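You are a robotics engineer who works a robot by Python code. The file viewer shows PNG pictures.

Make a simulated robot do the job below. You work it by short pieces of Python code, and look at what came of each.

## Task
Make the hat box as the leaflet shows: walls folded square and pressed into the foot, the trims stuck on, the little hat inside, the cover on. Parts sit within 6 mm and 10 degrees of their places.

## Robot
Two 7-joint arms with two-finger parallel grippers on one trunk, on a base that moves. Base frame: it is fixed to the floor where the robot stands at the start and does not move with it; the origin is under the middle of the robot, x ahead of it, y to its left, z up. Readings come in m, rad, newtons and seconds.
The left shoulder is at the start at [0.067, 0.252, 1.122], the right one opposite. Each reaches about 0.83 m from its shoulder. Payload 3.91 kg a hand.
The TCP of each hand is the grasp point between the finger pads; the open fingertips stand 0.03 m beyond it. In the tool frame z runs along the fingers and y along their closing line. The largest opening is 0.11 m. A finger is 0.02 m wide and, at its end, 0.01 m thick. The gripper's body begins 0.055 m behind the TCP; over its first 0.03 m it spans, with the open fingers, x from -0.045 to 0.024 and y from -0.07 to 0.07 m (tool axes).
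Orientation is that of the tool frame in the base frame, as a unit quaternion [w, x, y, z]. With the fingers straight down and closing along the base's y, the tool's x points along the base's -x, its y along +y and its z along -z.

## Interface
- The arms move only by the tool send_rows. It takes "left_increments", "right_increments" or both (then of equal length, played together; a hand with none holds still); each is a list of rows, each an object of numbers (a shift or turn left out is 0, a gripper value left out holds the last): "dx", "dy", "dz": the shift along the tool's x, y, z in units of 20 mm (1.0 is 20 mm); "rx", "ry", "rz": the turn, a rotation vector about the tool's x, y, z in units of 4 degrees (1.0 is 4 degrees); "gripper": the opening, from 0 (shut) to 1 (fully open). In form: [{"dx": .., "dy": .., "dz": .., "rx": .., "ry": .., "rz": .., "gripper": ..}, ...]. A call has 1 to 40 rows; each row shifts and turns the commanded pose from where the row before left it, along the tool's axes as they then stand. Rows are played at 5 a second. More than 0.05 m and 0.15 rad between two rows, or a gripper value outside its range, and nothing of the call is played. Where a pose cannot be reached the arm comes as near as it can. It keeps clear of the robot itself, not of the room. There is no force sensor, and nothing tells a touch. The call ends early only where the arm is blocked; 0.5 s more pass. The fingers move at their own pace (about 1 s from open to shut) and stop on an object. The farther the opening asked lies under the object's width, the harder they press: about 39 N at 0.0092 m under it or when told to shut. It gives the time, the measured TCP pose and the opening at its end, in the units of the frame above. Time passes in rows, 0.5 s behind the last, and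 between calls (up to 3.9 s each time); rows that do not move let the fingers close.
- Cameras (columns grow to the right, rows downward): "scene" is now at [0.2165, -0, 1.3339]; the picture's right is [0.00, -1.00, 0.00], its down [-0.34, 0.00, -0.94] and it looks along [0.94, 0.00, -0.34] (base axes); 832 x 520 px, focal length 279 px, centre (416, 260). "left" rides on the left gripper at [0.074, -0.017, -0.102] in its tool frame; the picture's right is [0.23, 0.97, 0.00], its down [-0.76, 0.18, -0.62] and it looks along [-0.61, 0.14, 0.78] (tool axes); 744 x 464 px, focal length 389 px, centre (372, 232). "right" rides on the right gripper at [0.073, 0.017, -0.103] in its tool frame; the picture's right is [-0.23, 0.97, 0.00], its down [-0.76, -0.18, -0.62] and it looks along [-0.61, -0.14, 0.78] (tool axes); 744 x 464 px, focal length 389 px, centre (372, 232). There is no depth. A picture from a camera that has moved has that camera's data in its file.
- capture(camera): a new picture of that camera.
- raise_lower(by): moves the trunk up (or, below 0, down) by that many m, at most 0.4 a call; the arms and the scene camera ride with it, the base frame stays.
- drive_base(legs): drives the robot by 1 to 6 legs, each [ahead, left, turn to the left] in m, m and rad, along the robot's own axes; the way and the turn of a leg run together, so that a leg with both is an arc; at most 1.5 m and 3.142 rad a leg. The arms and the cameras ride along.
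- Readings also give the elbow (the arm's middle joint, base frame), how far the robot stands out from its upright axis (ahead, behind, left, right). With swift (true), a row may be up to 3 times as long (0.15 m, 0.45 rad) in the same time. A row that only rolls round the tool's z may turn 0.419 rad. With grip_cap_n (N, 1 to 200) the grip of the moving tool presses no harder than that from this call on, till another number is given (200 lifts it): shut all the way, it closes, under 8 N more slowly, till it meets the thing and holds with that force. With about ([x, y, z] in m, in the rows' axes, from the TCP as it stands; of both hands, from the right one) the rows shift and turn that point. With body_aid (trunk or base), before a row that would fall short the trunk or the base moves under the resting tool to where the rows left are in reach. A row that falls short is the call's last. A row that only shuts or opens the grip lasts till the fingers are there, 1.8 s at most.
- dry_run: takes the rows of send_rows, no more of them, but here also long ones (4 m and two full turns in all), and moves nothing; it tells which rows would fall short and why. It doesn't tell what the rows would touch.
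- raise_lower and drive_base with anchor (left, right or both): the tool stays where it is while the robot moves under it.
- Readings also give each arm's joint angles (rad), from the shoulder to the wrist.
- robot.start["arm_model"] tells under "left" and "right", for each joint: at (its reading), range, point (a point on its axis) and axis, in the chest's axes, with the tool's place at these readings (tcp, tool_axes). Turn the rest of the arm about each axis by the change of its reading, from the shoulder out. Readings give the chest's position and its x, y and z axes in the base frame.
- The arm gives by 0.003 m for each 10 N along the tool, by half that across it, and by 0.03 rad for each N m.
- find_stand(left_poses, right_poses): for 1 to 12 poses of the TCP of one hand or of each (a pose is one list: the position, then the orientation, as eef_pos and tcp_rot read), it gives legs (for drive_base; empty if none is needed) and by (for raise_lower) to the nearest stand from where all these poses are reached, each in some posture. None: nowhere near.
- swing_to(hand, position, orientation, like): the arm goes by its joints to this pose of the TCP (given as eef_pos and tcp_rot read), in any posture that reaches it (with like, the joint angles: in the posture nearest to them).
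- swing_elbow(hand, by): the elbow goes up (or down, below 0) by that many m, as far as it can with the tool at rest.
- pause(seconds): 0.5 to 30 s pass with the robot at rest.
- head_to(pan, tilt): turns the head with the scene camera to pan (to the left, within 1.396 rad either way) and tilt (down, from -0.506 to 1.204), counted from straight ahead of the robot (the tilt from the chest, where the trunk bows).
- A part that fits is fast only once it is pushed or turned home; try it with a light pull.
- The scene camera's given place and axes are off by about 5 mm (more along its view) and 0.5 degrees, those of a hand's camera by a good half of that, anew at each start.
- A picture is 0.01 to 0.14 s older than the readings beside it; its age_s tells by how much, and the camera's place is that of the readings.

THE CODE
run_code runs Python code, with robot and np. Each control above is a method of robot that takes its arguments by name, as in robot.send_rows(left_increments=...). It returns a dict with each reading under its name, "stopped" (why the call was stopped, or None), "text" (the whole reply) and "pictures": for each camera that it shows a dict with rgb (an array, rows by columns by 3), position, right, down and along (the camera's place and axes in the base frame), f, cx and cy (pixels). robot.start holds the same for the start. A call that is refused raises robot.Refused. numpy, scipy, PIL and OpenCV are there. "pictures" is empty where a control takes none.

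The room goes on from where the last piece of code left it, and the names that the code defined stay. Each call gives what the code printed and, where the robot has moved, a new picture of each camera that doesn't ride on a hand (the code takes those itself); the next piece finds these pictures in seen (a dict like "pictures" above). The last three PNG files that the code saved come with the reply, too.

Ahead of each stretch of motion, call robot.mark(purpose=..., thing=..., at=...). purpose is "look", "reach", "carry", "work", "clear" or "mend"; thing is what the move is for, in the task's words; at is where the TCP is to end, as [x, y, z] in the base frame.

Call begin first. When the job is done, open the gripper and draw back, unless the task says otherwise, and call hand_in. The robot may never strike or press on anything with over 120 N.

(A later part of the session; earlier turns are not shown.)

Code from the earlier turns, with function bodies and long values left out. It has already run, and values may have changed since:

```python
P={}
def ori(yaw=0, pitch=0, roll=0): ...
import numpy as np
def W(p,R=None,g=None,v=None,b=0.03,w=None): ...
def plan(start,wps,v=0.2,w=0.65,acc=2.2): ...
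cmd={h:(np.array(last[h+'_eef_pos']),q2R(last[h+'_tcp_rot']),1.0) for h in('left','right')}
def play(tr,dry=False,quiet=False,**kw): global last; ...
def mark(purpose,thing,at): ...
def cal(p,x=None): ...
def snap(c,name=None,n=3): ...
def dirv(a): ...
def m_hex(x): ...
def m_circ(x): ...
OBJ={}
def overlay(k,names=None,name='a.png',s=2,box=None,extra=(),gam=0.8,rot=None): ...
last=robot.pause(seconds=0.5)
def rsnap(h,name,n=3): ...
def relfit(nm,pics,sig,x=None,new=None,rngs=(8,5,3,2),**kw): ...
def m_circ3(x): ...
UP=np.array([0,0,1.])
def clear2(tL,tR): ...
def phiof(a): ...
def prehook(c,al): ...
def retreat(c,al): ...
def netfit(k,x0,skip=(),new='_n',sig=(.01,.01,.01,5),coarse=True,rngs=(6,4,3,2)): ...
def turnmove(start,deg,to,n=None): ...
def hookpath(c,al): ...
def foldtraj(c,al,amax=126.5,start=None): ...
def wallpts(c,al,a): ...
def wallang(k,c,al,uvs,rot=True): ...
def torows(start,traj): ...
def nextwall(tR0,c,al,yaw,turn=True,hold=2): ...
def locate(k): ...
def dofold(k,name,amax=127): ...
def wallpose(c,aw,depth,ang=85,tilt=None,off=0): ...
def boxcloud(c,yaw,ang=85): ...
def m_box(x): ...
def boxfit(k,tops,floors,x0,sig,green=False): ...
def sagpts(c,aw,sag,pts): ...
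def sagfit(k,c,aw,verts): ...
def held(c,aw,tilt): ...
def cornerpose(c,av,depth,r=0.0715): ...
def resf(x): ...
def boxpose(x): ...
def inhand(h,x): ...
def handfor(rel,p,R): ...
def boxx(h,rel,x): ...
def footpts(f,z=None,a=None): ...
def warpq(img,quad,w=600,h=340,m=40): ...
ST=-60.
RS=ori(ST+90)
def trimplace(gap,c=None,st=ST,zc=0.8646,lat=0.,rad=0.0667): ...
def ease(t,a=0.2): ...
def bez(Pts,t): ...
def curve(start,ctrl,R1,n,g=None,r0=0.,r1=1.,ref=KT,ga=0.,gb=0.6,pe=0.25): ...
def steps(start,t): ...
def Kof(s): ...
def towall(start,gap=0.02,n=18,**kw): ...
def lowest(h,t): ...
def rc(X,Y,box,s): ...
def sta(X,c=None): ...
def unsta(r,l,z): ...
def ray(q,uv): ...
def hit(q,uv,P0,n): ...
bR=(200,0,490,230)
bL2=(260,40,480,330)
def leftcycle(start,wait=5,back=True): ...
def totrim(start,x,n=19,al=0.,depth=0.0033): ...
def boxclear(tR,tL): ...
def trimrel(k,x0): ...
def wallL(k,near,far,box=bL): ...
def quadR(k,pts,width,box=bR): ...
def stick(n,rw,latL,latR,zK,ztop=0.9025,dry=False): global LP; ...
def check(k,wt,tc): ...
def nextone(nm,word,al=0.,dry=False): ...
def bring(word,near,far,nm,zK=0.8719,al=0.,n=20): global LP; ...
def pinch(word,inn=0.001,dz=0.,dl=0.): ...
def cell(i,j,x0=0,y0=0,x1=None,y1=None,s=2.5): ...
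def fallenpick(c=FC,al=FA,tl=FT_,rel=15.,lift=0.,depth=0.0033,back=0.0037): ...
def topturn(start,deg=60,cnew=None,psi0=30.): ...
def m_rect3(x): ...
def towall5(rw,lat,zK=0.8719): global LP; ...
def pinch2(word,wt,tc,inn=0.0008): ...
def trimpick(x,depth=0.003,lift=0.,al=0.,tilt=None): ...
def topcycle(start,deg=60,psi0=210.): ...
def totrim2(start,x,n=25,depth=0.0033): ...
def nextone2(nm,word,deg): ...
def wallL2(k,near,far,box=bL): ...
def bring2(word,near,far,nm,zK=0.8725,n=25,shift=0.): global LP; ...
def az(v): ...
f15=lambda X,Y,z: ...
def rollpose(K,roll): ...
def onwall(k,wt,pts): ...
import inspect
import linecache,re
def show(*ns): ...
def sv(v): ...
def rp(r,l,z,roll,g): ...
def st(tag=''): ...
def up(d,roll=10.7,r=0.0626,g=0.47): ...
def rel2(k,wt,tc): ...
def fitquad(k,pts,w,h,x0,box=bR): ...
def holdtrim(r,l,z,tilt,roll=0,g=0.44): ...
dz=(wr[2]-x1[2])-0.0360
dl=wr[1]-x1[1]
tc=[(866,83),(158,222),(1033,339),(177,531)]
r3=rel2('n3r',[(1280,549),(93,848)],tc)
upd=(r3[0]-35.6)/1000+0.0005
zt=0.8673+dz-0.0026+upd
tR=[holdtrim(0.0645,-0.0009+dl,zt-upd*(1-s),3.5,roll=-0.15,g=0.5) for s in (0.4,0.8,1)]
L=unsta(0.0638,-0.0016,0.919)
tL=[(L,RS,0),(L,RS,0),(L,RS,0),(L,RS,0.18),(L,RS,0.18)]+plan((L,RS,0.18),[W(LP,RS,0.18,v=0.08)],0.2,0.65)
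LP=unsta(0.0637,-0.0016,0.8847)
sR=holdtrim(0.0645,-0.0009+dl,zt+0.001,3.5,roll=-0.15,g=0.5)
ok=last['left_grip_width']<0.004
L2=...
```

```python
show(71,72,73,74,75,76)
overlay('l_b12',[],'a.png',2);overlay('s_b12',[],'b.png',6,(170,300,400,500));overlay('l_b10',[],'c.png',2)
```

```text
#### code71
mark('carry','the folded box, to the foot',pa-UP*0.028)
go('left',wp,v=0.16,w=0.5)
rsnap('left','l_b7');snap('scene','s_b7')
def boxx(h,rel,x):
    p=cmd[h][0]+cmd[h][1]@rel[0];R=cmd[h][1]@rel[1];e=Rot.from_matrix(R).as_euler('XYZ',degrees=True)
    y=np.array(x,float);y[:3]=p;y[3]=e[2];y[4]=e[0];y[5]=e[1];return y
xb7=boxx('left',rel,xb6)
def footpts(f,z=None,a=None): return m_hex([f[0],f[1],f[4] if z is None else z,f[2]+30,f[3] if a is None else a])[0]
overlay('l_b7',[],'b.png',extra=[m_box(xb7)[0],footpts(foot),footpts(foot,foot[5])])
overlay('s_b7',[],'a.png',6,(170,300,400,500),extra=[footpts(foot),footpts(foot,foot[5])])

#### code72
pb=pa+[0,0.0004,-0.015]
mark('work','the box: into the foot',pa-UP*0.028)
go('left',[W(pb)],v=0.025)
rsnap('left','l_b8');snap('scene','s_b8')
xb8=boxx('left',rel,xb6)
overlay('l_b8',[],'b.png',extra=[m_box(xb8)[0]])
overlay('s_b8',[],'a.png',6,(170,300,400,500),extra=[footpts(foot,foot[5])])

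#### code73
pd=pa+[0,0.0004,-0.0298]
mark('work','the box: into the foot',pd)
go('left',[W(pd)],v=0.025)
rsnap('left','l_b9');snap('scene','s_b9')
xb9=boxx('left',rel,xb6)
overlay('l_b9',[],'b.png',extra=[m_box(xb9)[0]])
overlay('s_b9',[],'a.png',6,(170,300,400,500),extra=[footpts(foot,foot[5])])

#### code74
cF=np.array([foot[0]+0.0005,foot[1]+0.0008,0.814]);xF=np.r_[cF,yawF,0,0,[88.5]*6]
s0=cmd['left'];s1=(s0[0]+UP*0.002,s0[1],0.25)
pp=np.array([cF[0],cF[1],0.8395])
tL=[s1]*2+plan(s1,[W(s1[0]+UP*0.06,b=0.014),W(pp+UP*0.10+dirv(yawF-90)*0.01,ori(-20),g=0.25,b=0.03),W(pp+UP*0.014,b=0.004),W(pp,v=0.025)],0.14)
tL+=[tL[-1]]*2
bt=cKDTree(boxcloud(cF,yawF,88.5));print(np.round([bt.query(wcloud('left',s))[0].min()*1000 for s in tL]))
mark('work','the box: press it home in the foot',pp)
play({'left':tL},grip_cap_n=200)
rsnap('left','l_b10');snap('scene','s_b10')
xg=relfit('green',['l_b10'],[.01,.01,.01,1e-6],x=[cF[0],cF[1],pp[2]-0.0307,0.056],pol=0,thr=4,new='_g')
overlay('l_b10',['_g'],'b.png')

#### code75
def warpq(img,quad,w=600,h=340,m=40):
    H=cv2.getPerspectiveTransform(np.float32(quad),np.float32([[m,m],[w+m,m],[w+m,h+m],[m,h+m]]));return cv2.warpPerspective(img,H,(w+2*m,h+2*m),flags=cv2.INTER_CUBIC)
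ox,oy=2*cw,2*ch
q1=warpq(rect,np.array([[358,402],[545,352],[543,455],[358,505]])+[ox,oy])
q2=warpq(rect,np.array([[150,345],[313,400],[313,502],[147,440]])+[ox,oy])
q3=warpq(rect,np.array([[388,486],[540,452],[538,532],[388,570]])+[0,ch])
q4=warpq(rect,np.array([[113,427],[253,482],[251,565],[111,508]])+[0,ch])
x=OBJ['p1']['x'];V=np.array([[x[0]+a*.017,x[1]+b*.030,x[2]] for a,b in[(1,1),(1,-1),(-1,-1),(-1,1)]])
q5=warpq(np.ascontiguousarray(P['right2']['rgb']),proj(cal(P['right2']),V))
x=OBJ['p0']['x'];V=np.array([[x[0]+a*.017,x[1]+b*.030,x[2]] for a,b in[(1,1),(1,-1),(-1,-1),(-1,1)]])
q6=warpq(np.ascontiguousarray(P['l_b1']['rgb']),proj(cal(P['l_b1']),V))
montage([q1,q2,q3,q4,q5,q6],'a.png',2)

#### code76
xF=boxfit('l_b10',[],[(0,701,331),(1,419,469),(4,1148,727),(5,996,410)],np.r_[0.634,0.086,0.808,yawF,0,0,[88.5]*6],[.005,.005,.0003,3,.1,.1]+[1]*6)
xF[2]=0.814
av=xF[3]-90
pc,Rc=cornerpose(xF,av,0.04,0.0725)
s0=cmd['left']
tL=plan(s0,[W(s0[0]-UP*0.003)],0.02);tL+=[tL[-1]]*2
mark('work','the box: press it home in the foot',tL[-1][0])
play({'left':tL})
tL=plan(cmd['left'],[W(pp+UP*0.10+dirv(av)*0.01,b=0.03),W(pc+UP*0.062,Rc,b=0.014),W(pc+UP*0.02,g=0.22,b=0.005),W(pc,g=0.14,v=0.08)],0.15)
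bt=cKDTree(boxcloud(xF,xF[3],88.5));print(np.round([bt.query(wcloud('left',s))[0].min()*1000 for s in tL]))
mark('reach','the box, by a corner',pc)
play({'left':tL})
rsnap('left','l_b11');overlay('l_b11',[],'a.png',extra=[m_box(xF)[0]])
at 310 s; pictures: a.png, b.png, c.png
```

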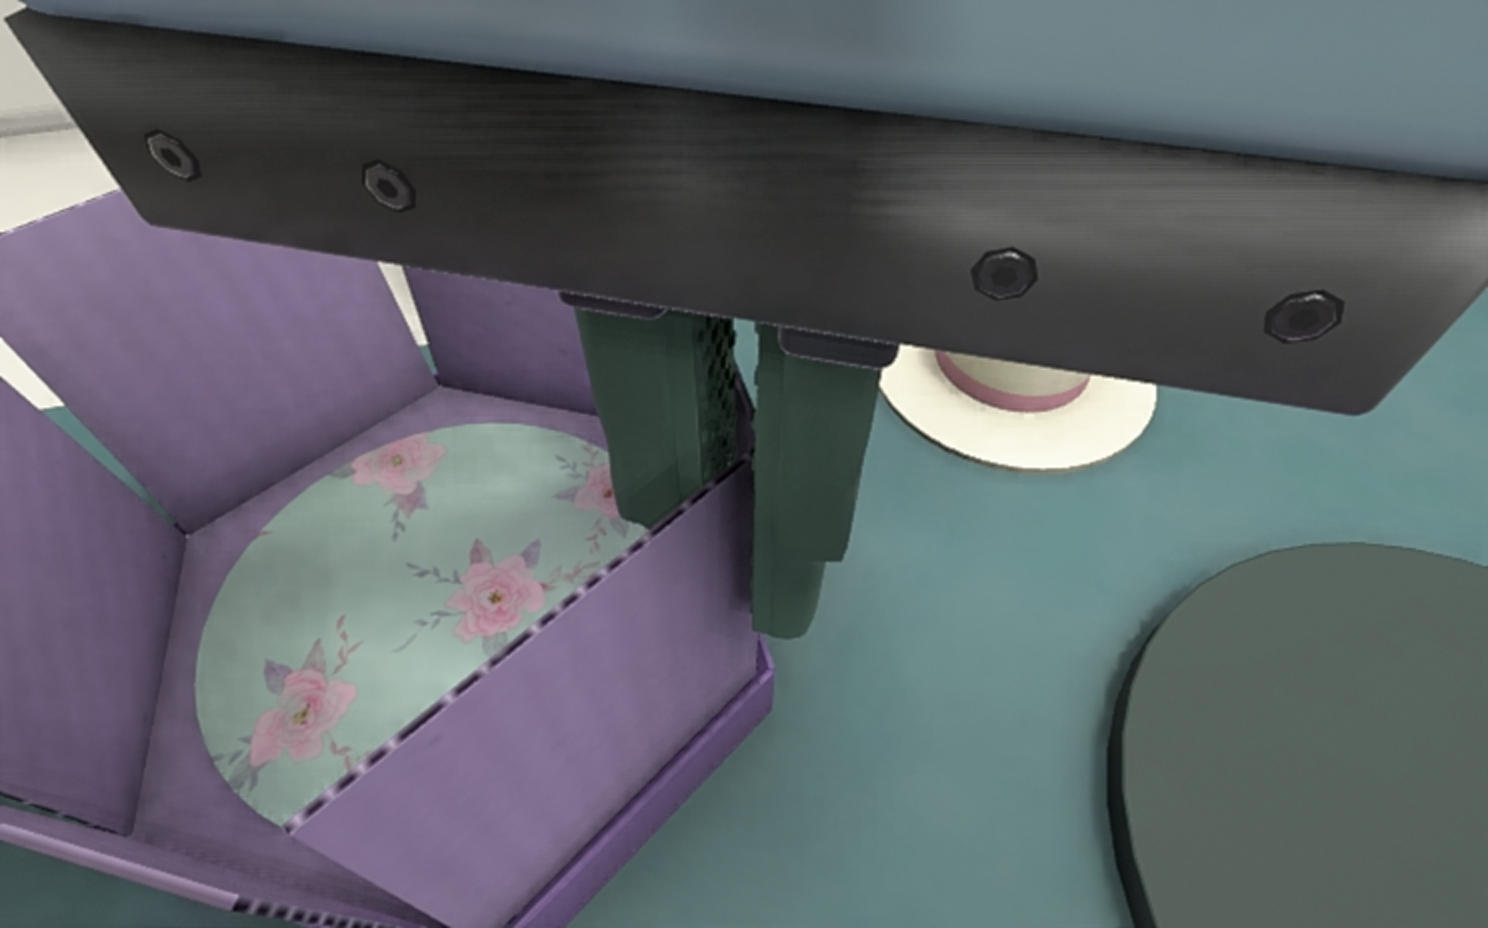

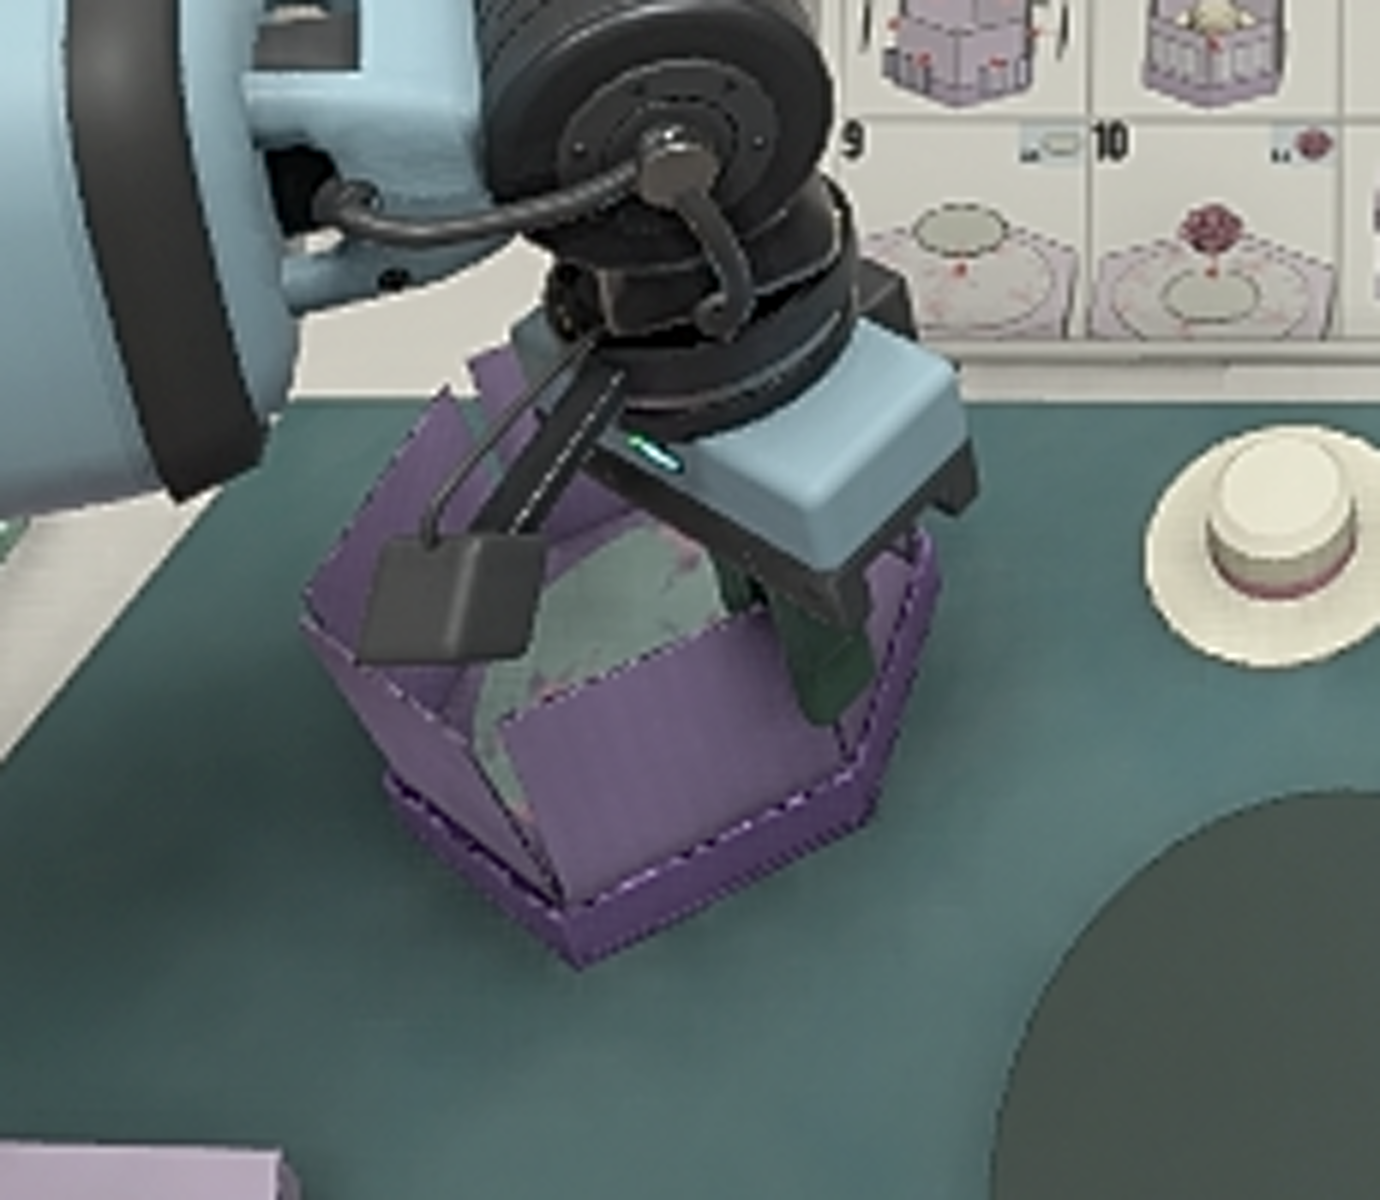

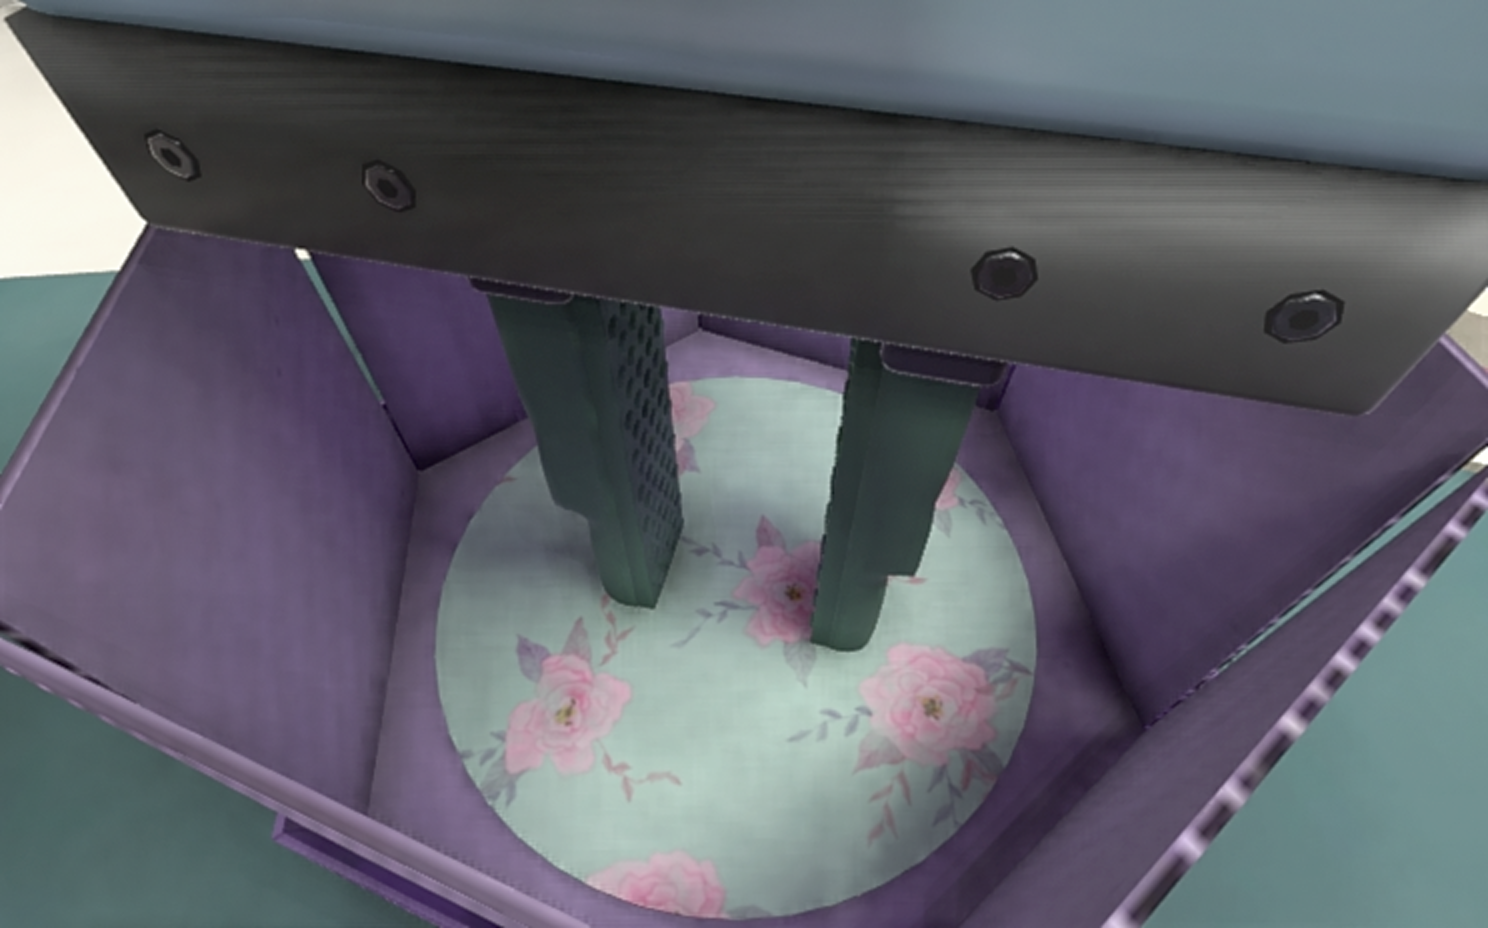

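```python
sR=holdtrim(0.082,-0.0009+dl,zt+0.003,8,roll=0,g=0.64)
tR=plan(cmd['right'],[W(sR[0],sR[1],0.64)],0.06,0.4)
LT=unsta(0.0640,-0.0016,0.9195)
tL=plan(cmd['left'],[W(LT,RS,0.17,v=0.1)],0.2,0.65)+[(LT,RS,g) for g in (0.11,0.05,0,0)]
print(clear2(tL,tR))
mark('work','try the hold of the foot with a light pull',LT+UP*0.006)
play({'left':tL,'right':tR},quiet=True);st('pinched')
rsnap('right','f0r');snap('scene','f0s')
play({'left':[(LT+UP*a,RS,0) for a in (0.002,0.005,0.007)]},quiet=True);st('lifted')
rsnap('right','f1r');rsnap('left','f1l');snap('scene','f1s')
overlay('f0r',[], 'a.png',4,(180,0,520,290),gam=0.6);overlay('f1r',[], 'b.png',4,(180,0,520,290),gam=0.6);overlay('f1l',[], 'c.png',2,gam=0.7)
```

```text
[23 25 25 26 26 27 27 27]
NOTE ["left joints allow a turn about the tool's z of: [1.745, -4.189]", "right joints allow a turn about the tool's z of: [5.236, -1.571]"]
pinched R cmdK [ 0.0828 -0.0014  0.8835] err [ 1.24 -1.35 -2.45] g 0.0703 | L cmd [ 0.064  -0.0016  0.9195] err [ 0.89  1.37 -3.2 ] g 0.0003 t 311.9
NOTE ["left joints allow a turn about the tool's z of: [1.745, -4.189]"]
lifted R cmdK [ 0.0828 -0.0014  0.8835] err [ 1.31 -1.28 -2.45] g 0.0703 | L cmd [ 0.064  -0.0016  0.9265] err [ 0.21  2.1  -1.5 ] g 0.0003 t 313.0
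at 313 s; pictures: scene, a.png, b.png, c.png
```

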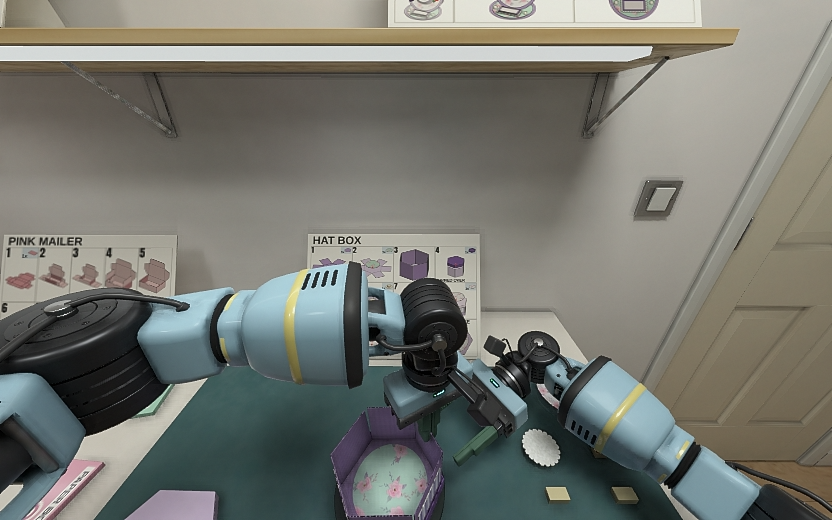

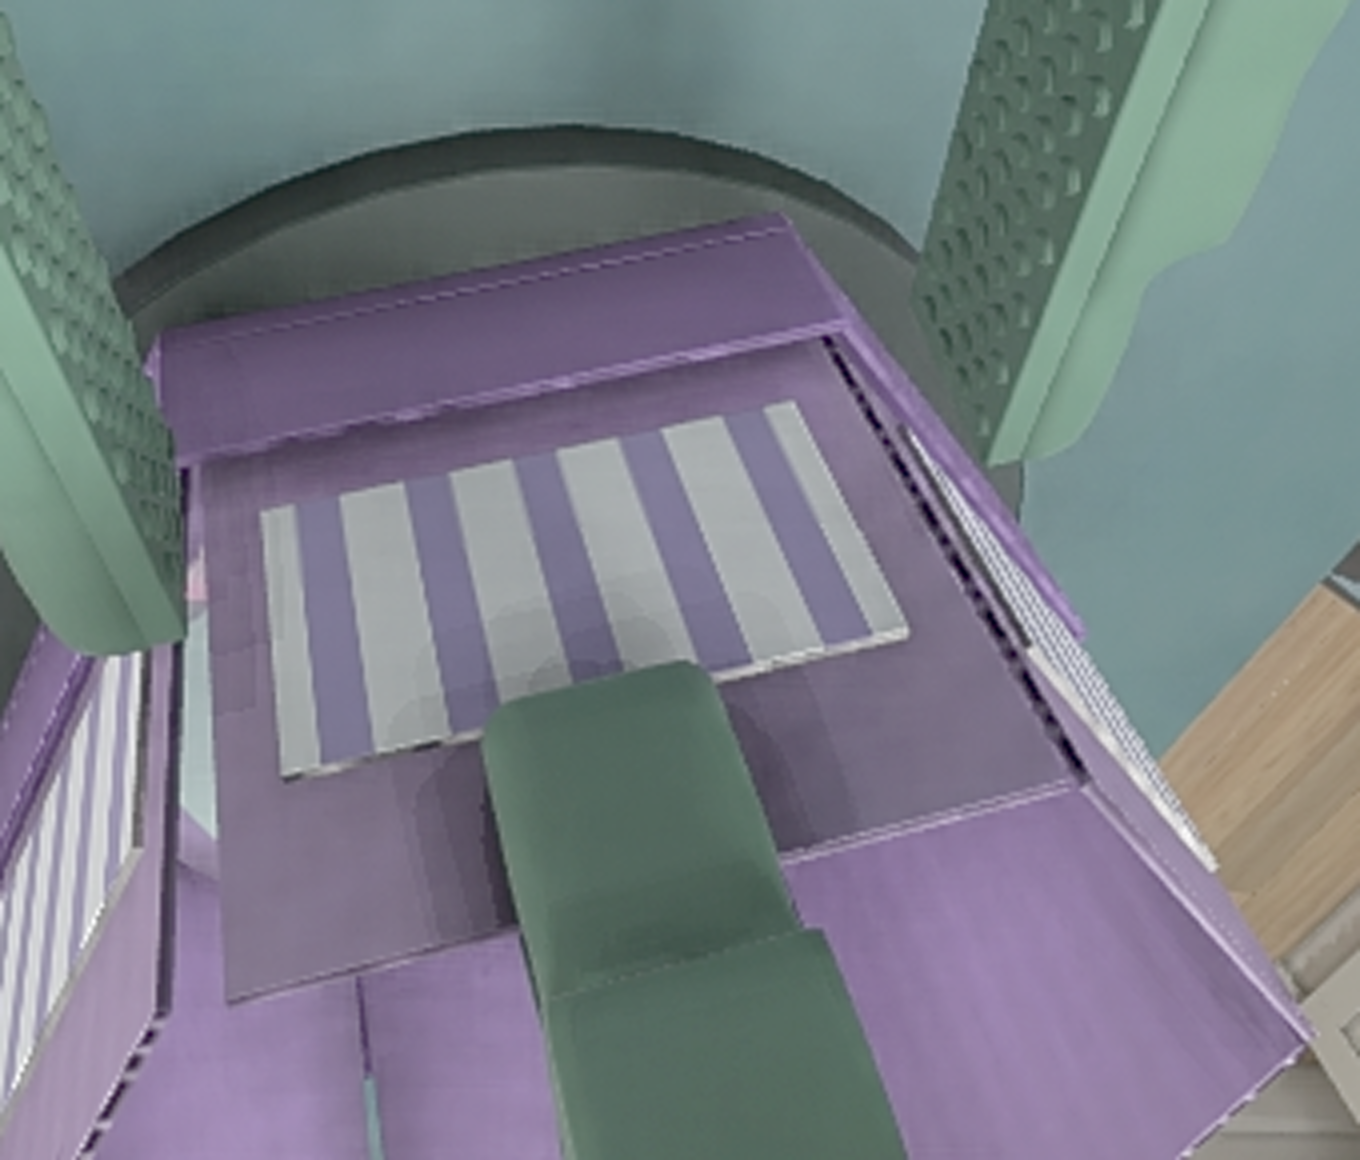

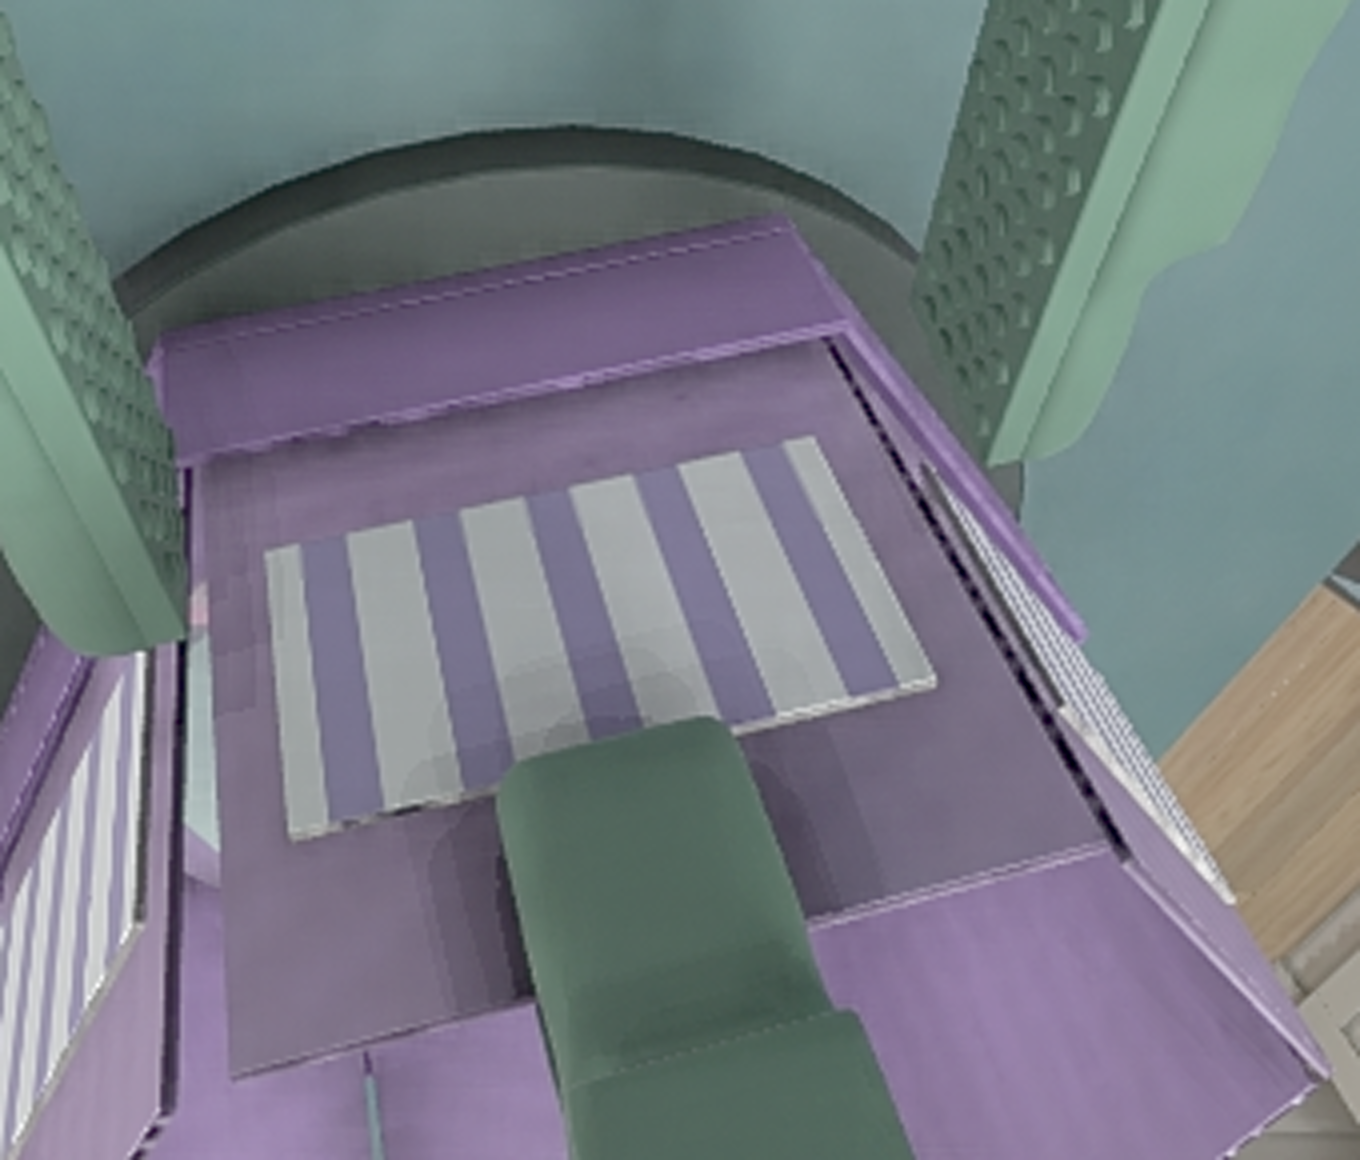

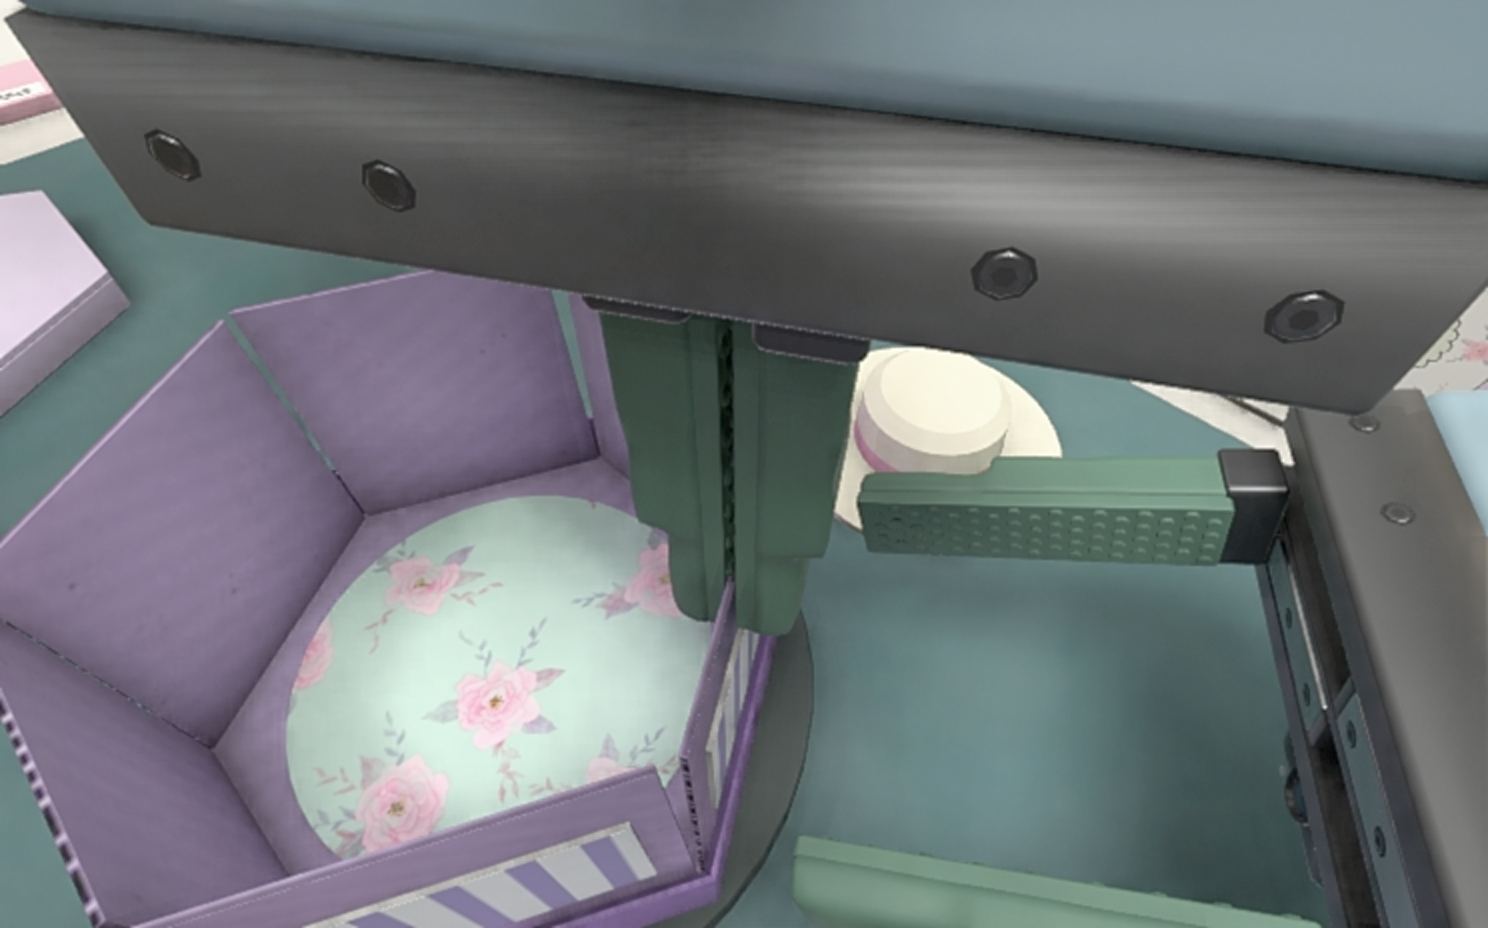

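```python
mark('work','press the walls into the foot',unsta(0.064,-0.0016,0.9162))
zs=(0.9235,0.9205,0.9185,0.9172,0.9162,0.9162,0.9162,0.9162,0.9162,0.9162)
play({'left':[(unsta(0.064,-0.0016,z),RS,0) for z in zs]},quiet=True);st('pressed')
rsnap('left','f2l');print(sv(-P['f2l']['shift']));rsnap('right','f2r')
mark('work','try the hold of the foot with a light pull',unsta(0.064,-0.0016,0.9225))
play({'left':[(unsta(0.064,-0.0016,z),RS,0) for z in (0.9175,0.919,0.921,0.9228)]},quiet=True);st('lifted')
rsnap('right','f3r')
overlay('f2r',[], 'a.png',4,(180,0,520,290),gam=0.6);overlay('f3r',[], 'b.png',4,(180,0,520,290),gam=0.6)
```

```text
NOTE ["left joints allow a turn about the tool's z of: [1.745, -4.189]"]
pressed R cmdK [ 0.0828 -0.0014  0.8835] err [ 1.02 -1.55 -2.35] g 0.0703 | L cmd [ 0.064  -0.0016  0.9162] err [0.07 2.11 0.7 ] g 0.0003 t 315.0
[2.05 1.52 1.4 ]
NOTE ["left joints allow a turn about the tool's z of: [1.745, -4.189]"]
lifted R cmdK [ 0.0828 -0.0014  0.8835] err [ 1.31 -1.28 -2.35] g 0.0703 | L cmd [ 0.064  -0.0016  0.9228] err [ 0.83  1.58 -1.9 ] g 0.0003 t 316.1
at 316 s; pictures: scene, a.png, b.png
```

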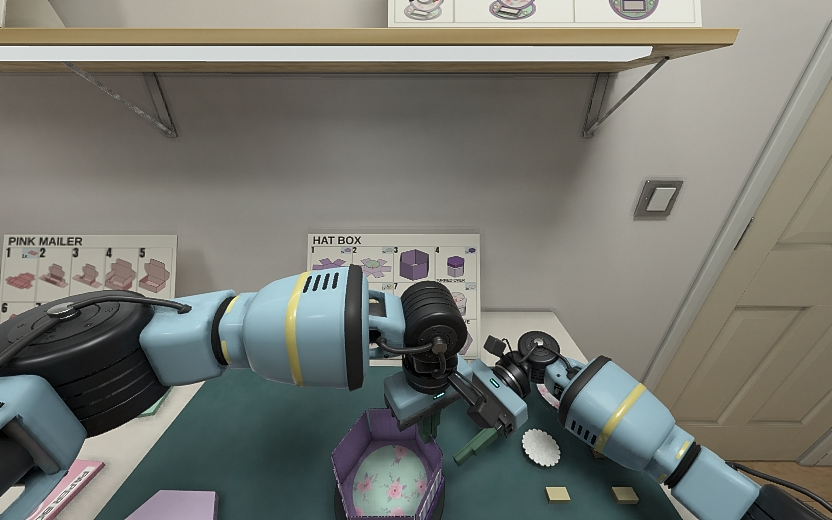

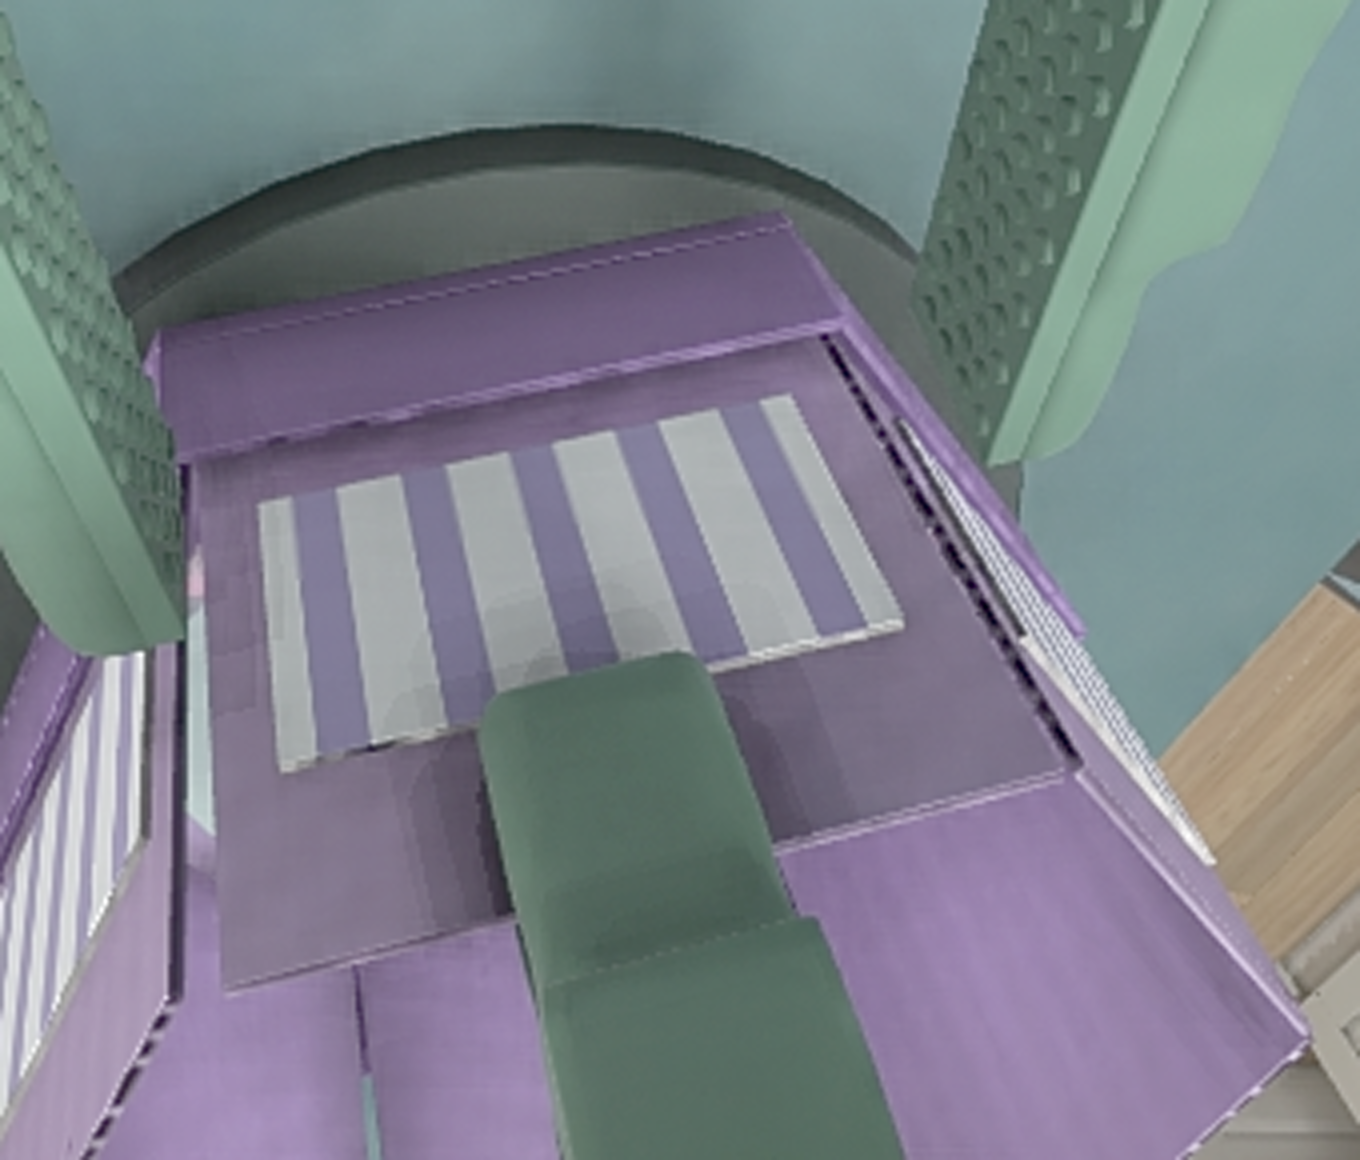

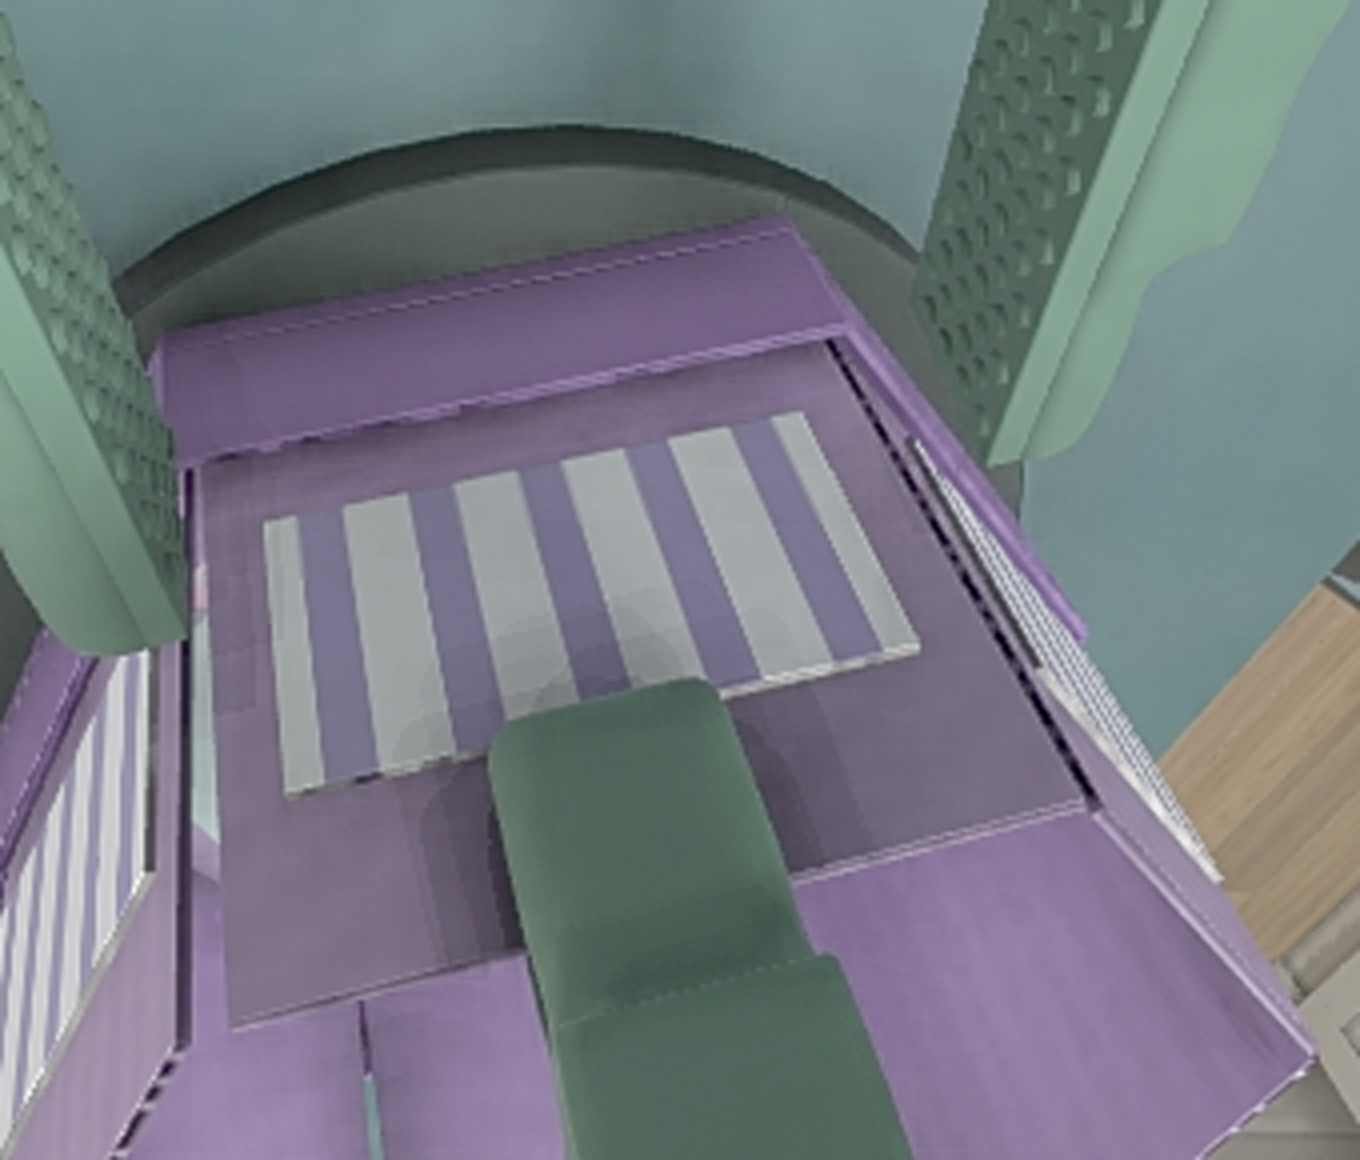

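```python
for k,v in OBJ.items():
    if not k.startswith('_') and not re.match(r'p\d',k): print(k,np.round(v['x'],4),v['fn'].__name__,{a:b for a,b in v.items() if a not in('x','fn')})
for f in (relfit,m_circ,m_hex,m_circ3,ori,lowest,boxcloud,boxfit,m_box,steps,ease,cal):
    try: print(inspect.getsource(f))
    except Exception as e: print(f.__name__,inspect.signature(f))
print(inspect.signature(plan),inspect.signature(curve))
rsnap('left','h0l');rsnap('right','h0r');snap('scene','h0s')
overlay('h0l',['cover'],'a.png',2);overlay('h0r',[],'b.png',2);overlay('h0s',['cover','pink','doily'],'c.png',2.3,(100,260,720,520))
```

```text
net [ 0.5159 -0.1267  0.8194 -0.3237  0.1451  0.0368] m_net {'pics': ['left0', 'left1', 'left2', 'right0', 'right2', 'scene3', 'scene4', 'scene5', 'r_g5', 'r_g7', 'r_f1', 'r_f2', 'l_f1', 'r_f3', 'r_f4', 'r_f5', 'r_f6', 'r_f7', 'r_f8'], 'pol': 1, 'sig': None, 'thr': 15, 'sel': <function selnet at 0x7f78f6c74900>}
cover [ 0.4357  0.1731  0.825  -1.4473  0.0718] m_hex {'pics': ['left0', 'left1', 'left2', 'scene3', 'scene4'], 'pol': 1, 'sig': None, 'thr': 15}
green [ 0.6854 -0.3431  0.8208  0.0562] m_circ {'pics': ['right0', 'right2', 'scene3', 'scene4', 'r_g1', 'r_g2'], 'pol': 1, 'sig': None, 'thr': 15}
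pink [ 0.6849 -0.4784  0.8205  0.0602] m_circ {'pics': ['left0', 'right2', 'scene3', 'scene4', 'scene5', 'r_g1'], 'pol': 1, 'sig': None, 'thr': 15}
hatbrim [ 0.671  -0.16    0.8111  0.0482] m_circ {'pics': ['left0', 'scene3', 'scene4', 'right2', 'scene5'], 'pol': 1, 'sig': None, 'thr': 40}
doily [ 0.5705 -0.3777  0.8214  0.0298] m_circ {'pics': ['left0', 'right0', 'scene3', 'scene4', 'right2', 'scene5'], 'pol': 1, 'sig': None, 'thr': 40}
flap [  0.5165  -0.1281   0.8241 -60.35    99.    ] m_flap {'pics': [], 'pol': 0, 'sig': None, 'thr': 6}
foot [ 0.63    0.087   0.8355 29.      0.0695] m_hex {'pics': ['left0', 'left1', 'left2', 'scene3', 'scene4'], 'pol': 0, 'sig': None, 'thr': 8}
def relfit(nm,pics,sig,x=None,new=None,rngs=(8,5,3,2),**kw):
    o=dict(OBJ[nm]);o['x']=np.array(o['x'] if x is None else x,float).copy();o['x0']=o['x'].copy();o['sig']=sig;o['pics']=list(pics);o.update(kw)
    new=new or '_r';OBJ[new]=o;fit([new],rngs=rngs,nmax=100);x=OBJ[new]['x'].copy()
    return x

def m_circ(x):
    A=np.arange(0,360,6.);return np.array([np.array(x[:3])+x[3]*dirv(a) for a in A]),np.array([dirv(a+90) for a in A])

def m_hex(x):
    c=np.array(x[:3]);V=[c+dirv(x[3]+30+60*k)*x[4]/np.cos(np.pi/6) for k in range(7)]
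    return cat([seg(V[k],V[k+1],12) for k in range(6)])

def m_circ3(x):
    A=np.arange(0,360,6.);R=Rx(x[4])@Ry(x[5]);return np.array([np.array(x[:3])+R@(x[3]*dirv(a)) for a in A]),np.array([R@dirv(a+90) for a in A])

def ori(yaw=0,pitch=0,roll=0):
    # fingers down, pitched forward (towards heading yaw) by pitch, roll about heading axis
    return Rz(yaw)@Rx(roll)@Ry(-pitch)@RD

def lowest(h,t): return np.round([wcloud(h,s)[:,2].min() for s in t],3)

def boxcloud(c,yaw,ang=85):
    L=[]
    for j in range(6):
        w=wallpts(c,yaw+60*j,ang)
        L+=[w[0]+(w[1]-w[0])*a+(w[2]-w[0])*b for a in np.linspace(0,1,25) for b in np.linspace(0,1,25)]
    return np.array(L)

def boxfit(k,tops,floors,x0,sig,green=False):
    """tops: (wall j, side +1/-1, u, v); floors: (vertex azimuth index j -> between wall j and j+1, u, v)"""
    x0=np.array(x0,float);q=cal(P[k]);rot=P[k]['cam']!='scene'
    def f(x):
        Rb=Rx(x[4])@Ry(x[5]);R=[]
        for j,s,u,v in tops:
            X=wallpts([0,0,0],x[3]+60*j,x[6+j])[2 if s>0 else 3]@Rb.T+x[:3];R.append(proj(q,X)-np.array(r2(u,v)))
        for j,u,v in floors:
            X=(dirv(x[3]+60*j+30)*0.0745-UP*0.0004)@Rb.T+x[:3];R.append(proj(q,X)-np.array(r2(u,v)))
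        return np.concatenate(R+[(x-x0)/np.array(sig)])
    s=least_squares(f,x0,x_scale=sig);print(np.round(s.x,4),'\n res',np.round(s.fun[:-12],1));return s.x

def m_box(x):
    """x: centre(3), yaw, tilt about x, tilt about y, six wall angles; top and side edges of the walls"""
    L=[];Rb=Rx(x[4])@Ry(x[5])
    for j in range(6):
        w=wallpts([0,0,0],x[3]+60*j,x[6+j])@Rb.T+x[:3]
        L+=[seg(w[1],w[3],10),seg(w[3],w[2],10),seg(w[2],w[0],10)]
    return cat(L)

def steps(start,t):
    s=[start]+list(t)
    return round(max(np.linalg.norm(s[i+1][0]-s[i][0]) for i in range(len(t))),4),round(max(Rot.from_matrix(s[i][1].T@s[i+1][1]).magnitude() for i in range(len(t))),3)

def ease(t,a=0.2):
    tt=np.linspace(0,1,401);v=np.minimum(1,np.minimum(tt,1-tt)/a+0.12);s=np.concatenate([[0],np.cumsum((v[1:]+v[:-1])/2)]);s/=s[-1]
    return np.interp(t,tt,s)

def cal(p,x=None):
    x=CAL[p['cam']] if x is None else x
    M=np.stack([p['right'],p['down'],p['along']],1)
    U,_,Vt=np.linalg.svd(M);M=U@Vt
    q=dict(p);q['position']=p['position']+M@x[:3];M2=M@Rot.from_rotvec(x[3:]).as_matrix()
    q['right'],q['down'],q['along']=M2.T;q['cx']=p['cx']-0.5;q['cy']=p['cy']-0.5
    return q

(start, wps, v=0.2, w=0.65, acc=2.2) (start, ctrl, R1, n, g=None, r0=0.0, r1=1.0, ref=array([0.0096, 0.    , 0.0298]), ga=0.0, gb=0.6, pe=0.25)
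at 316 s; pictures: a.png, b.png, c.png
```

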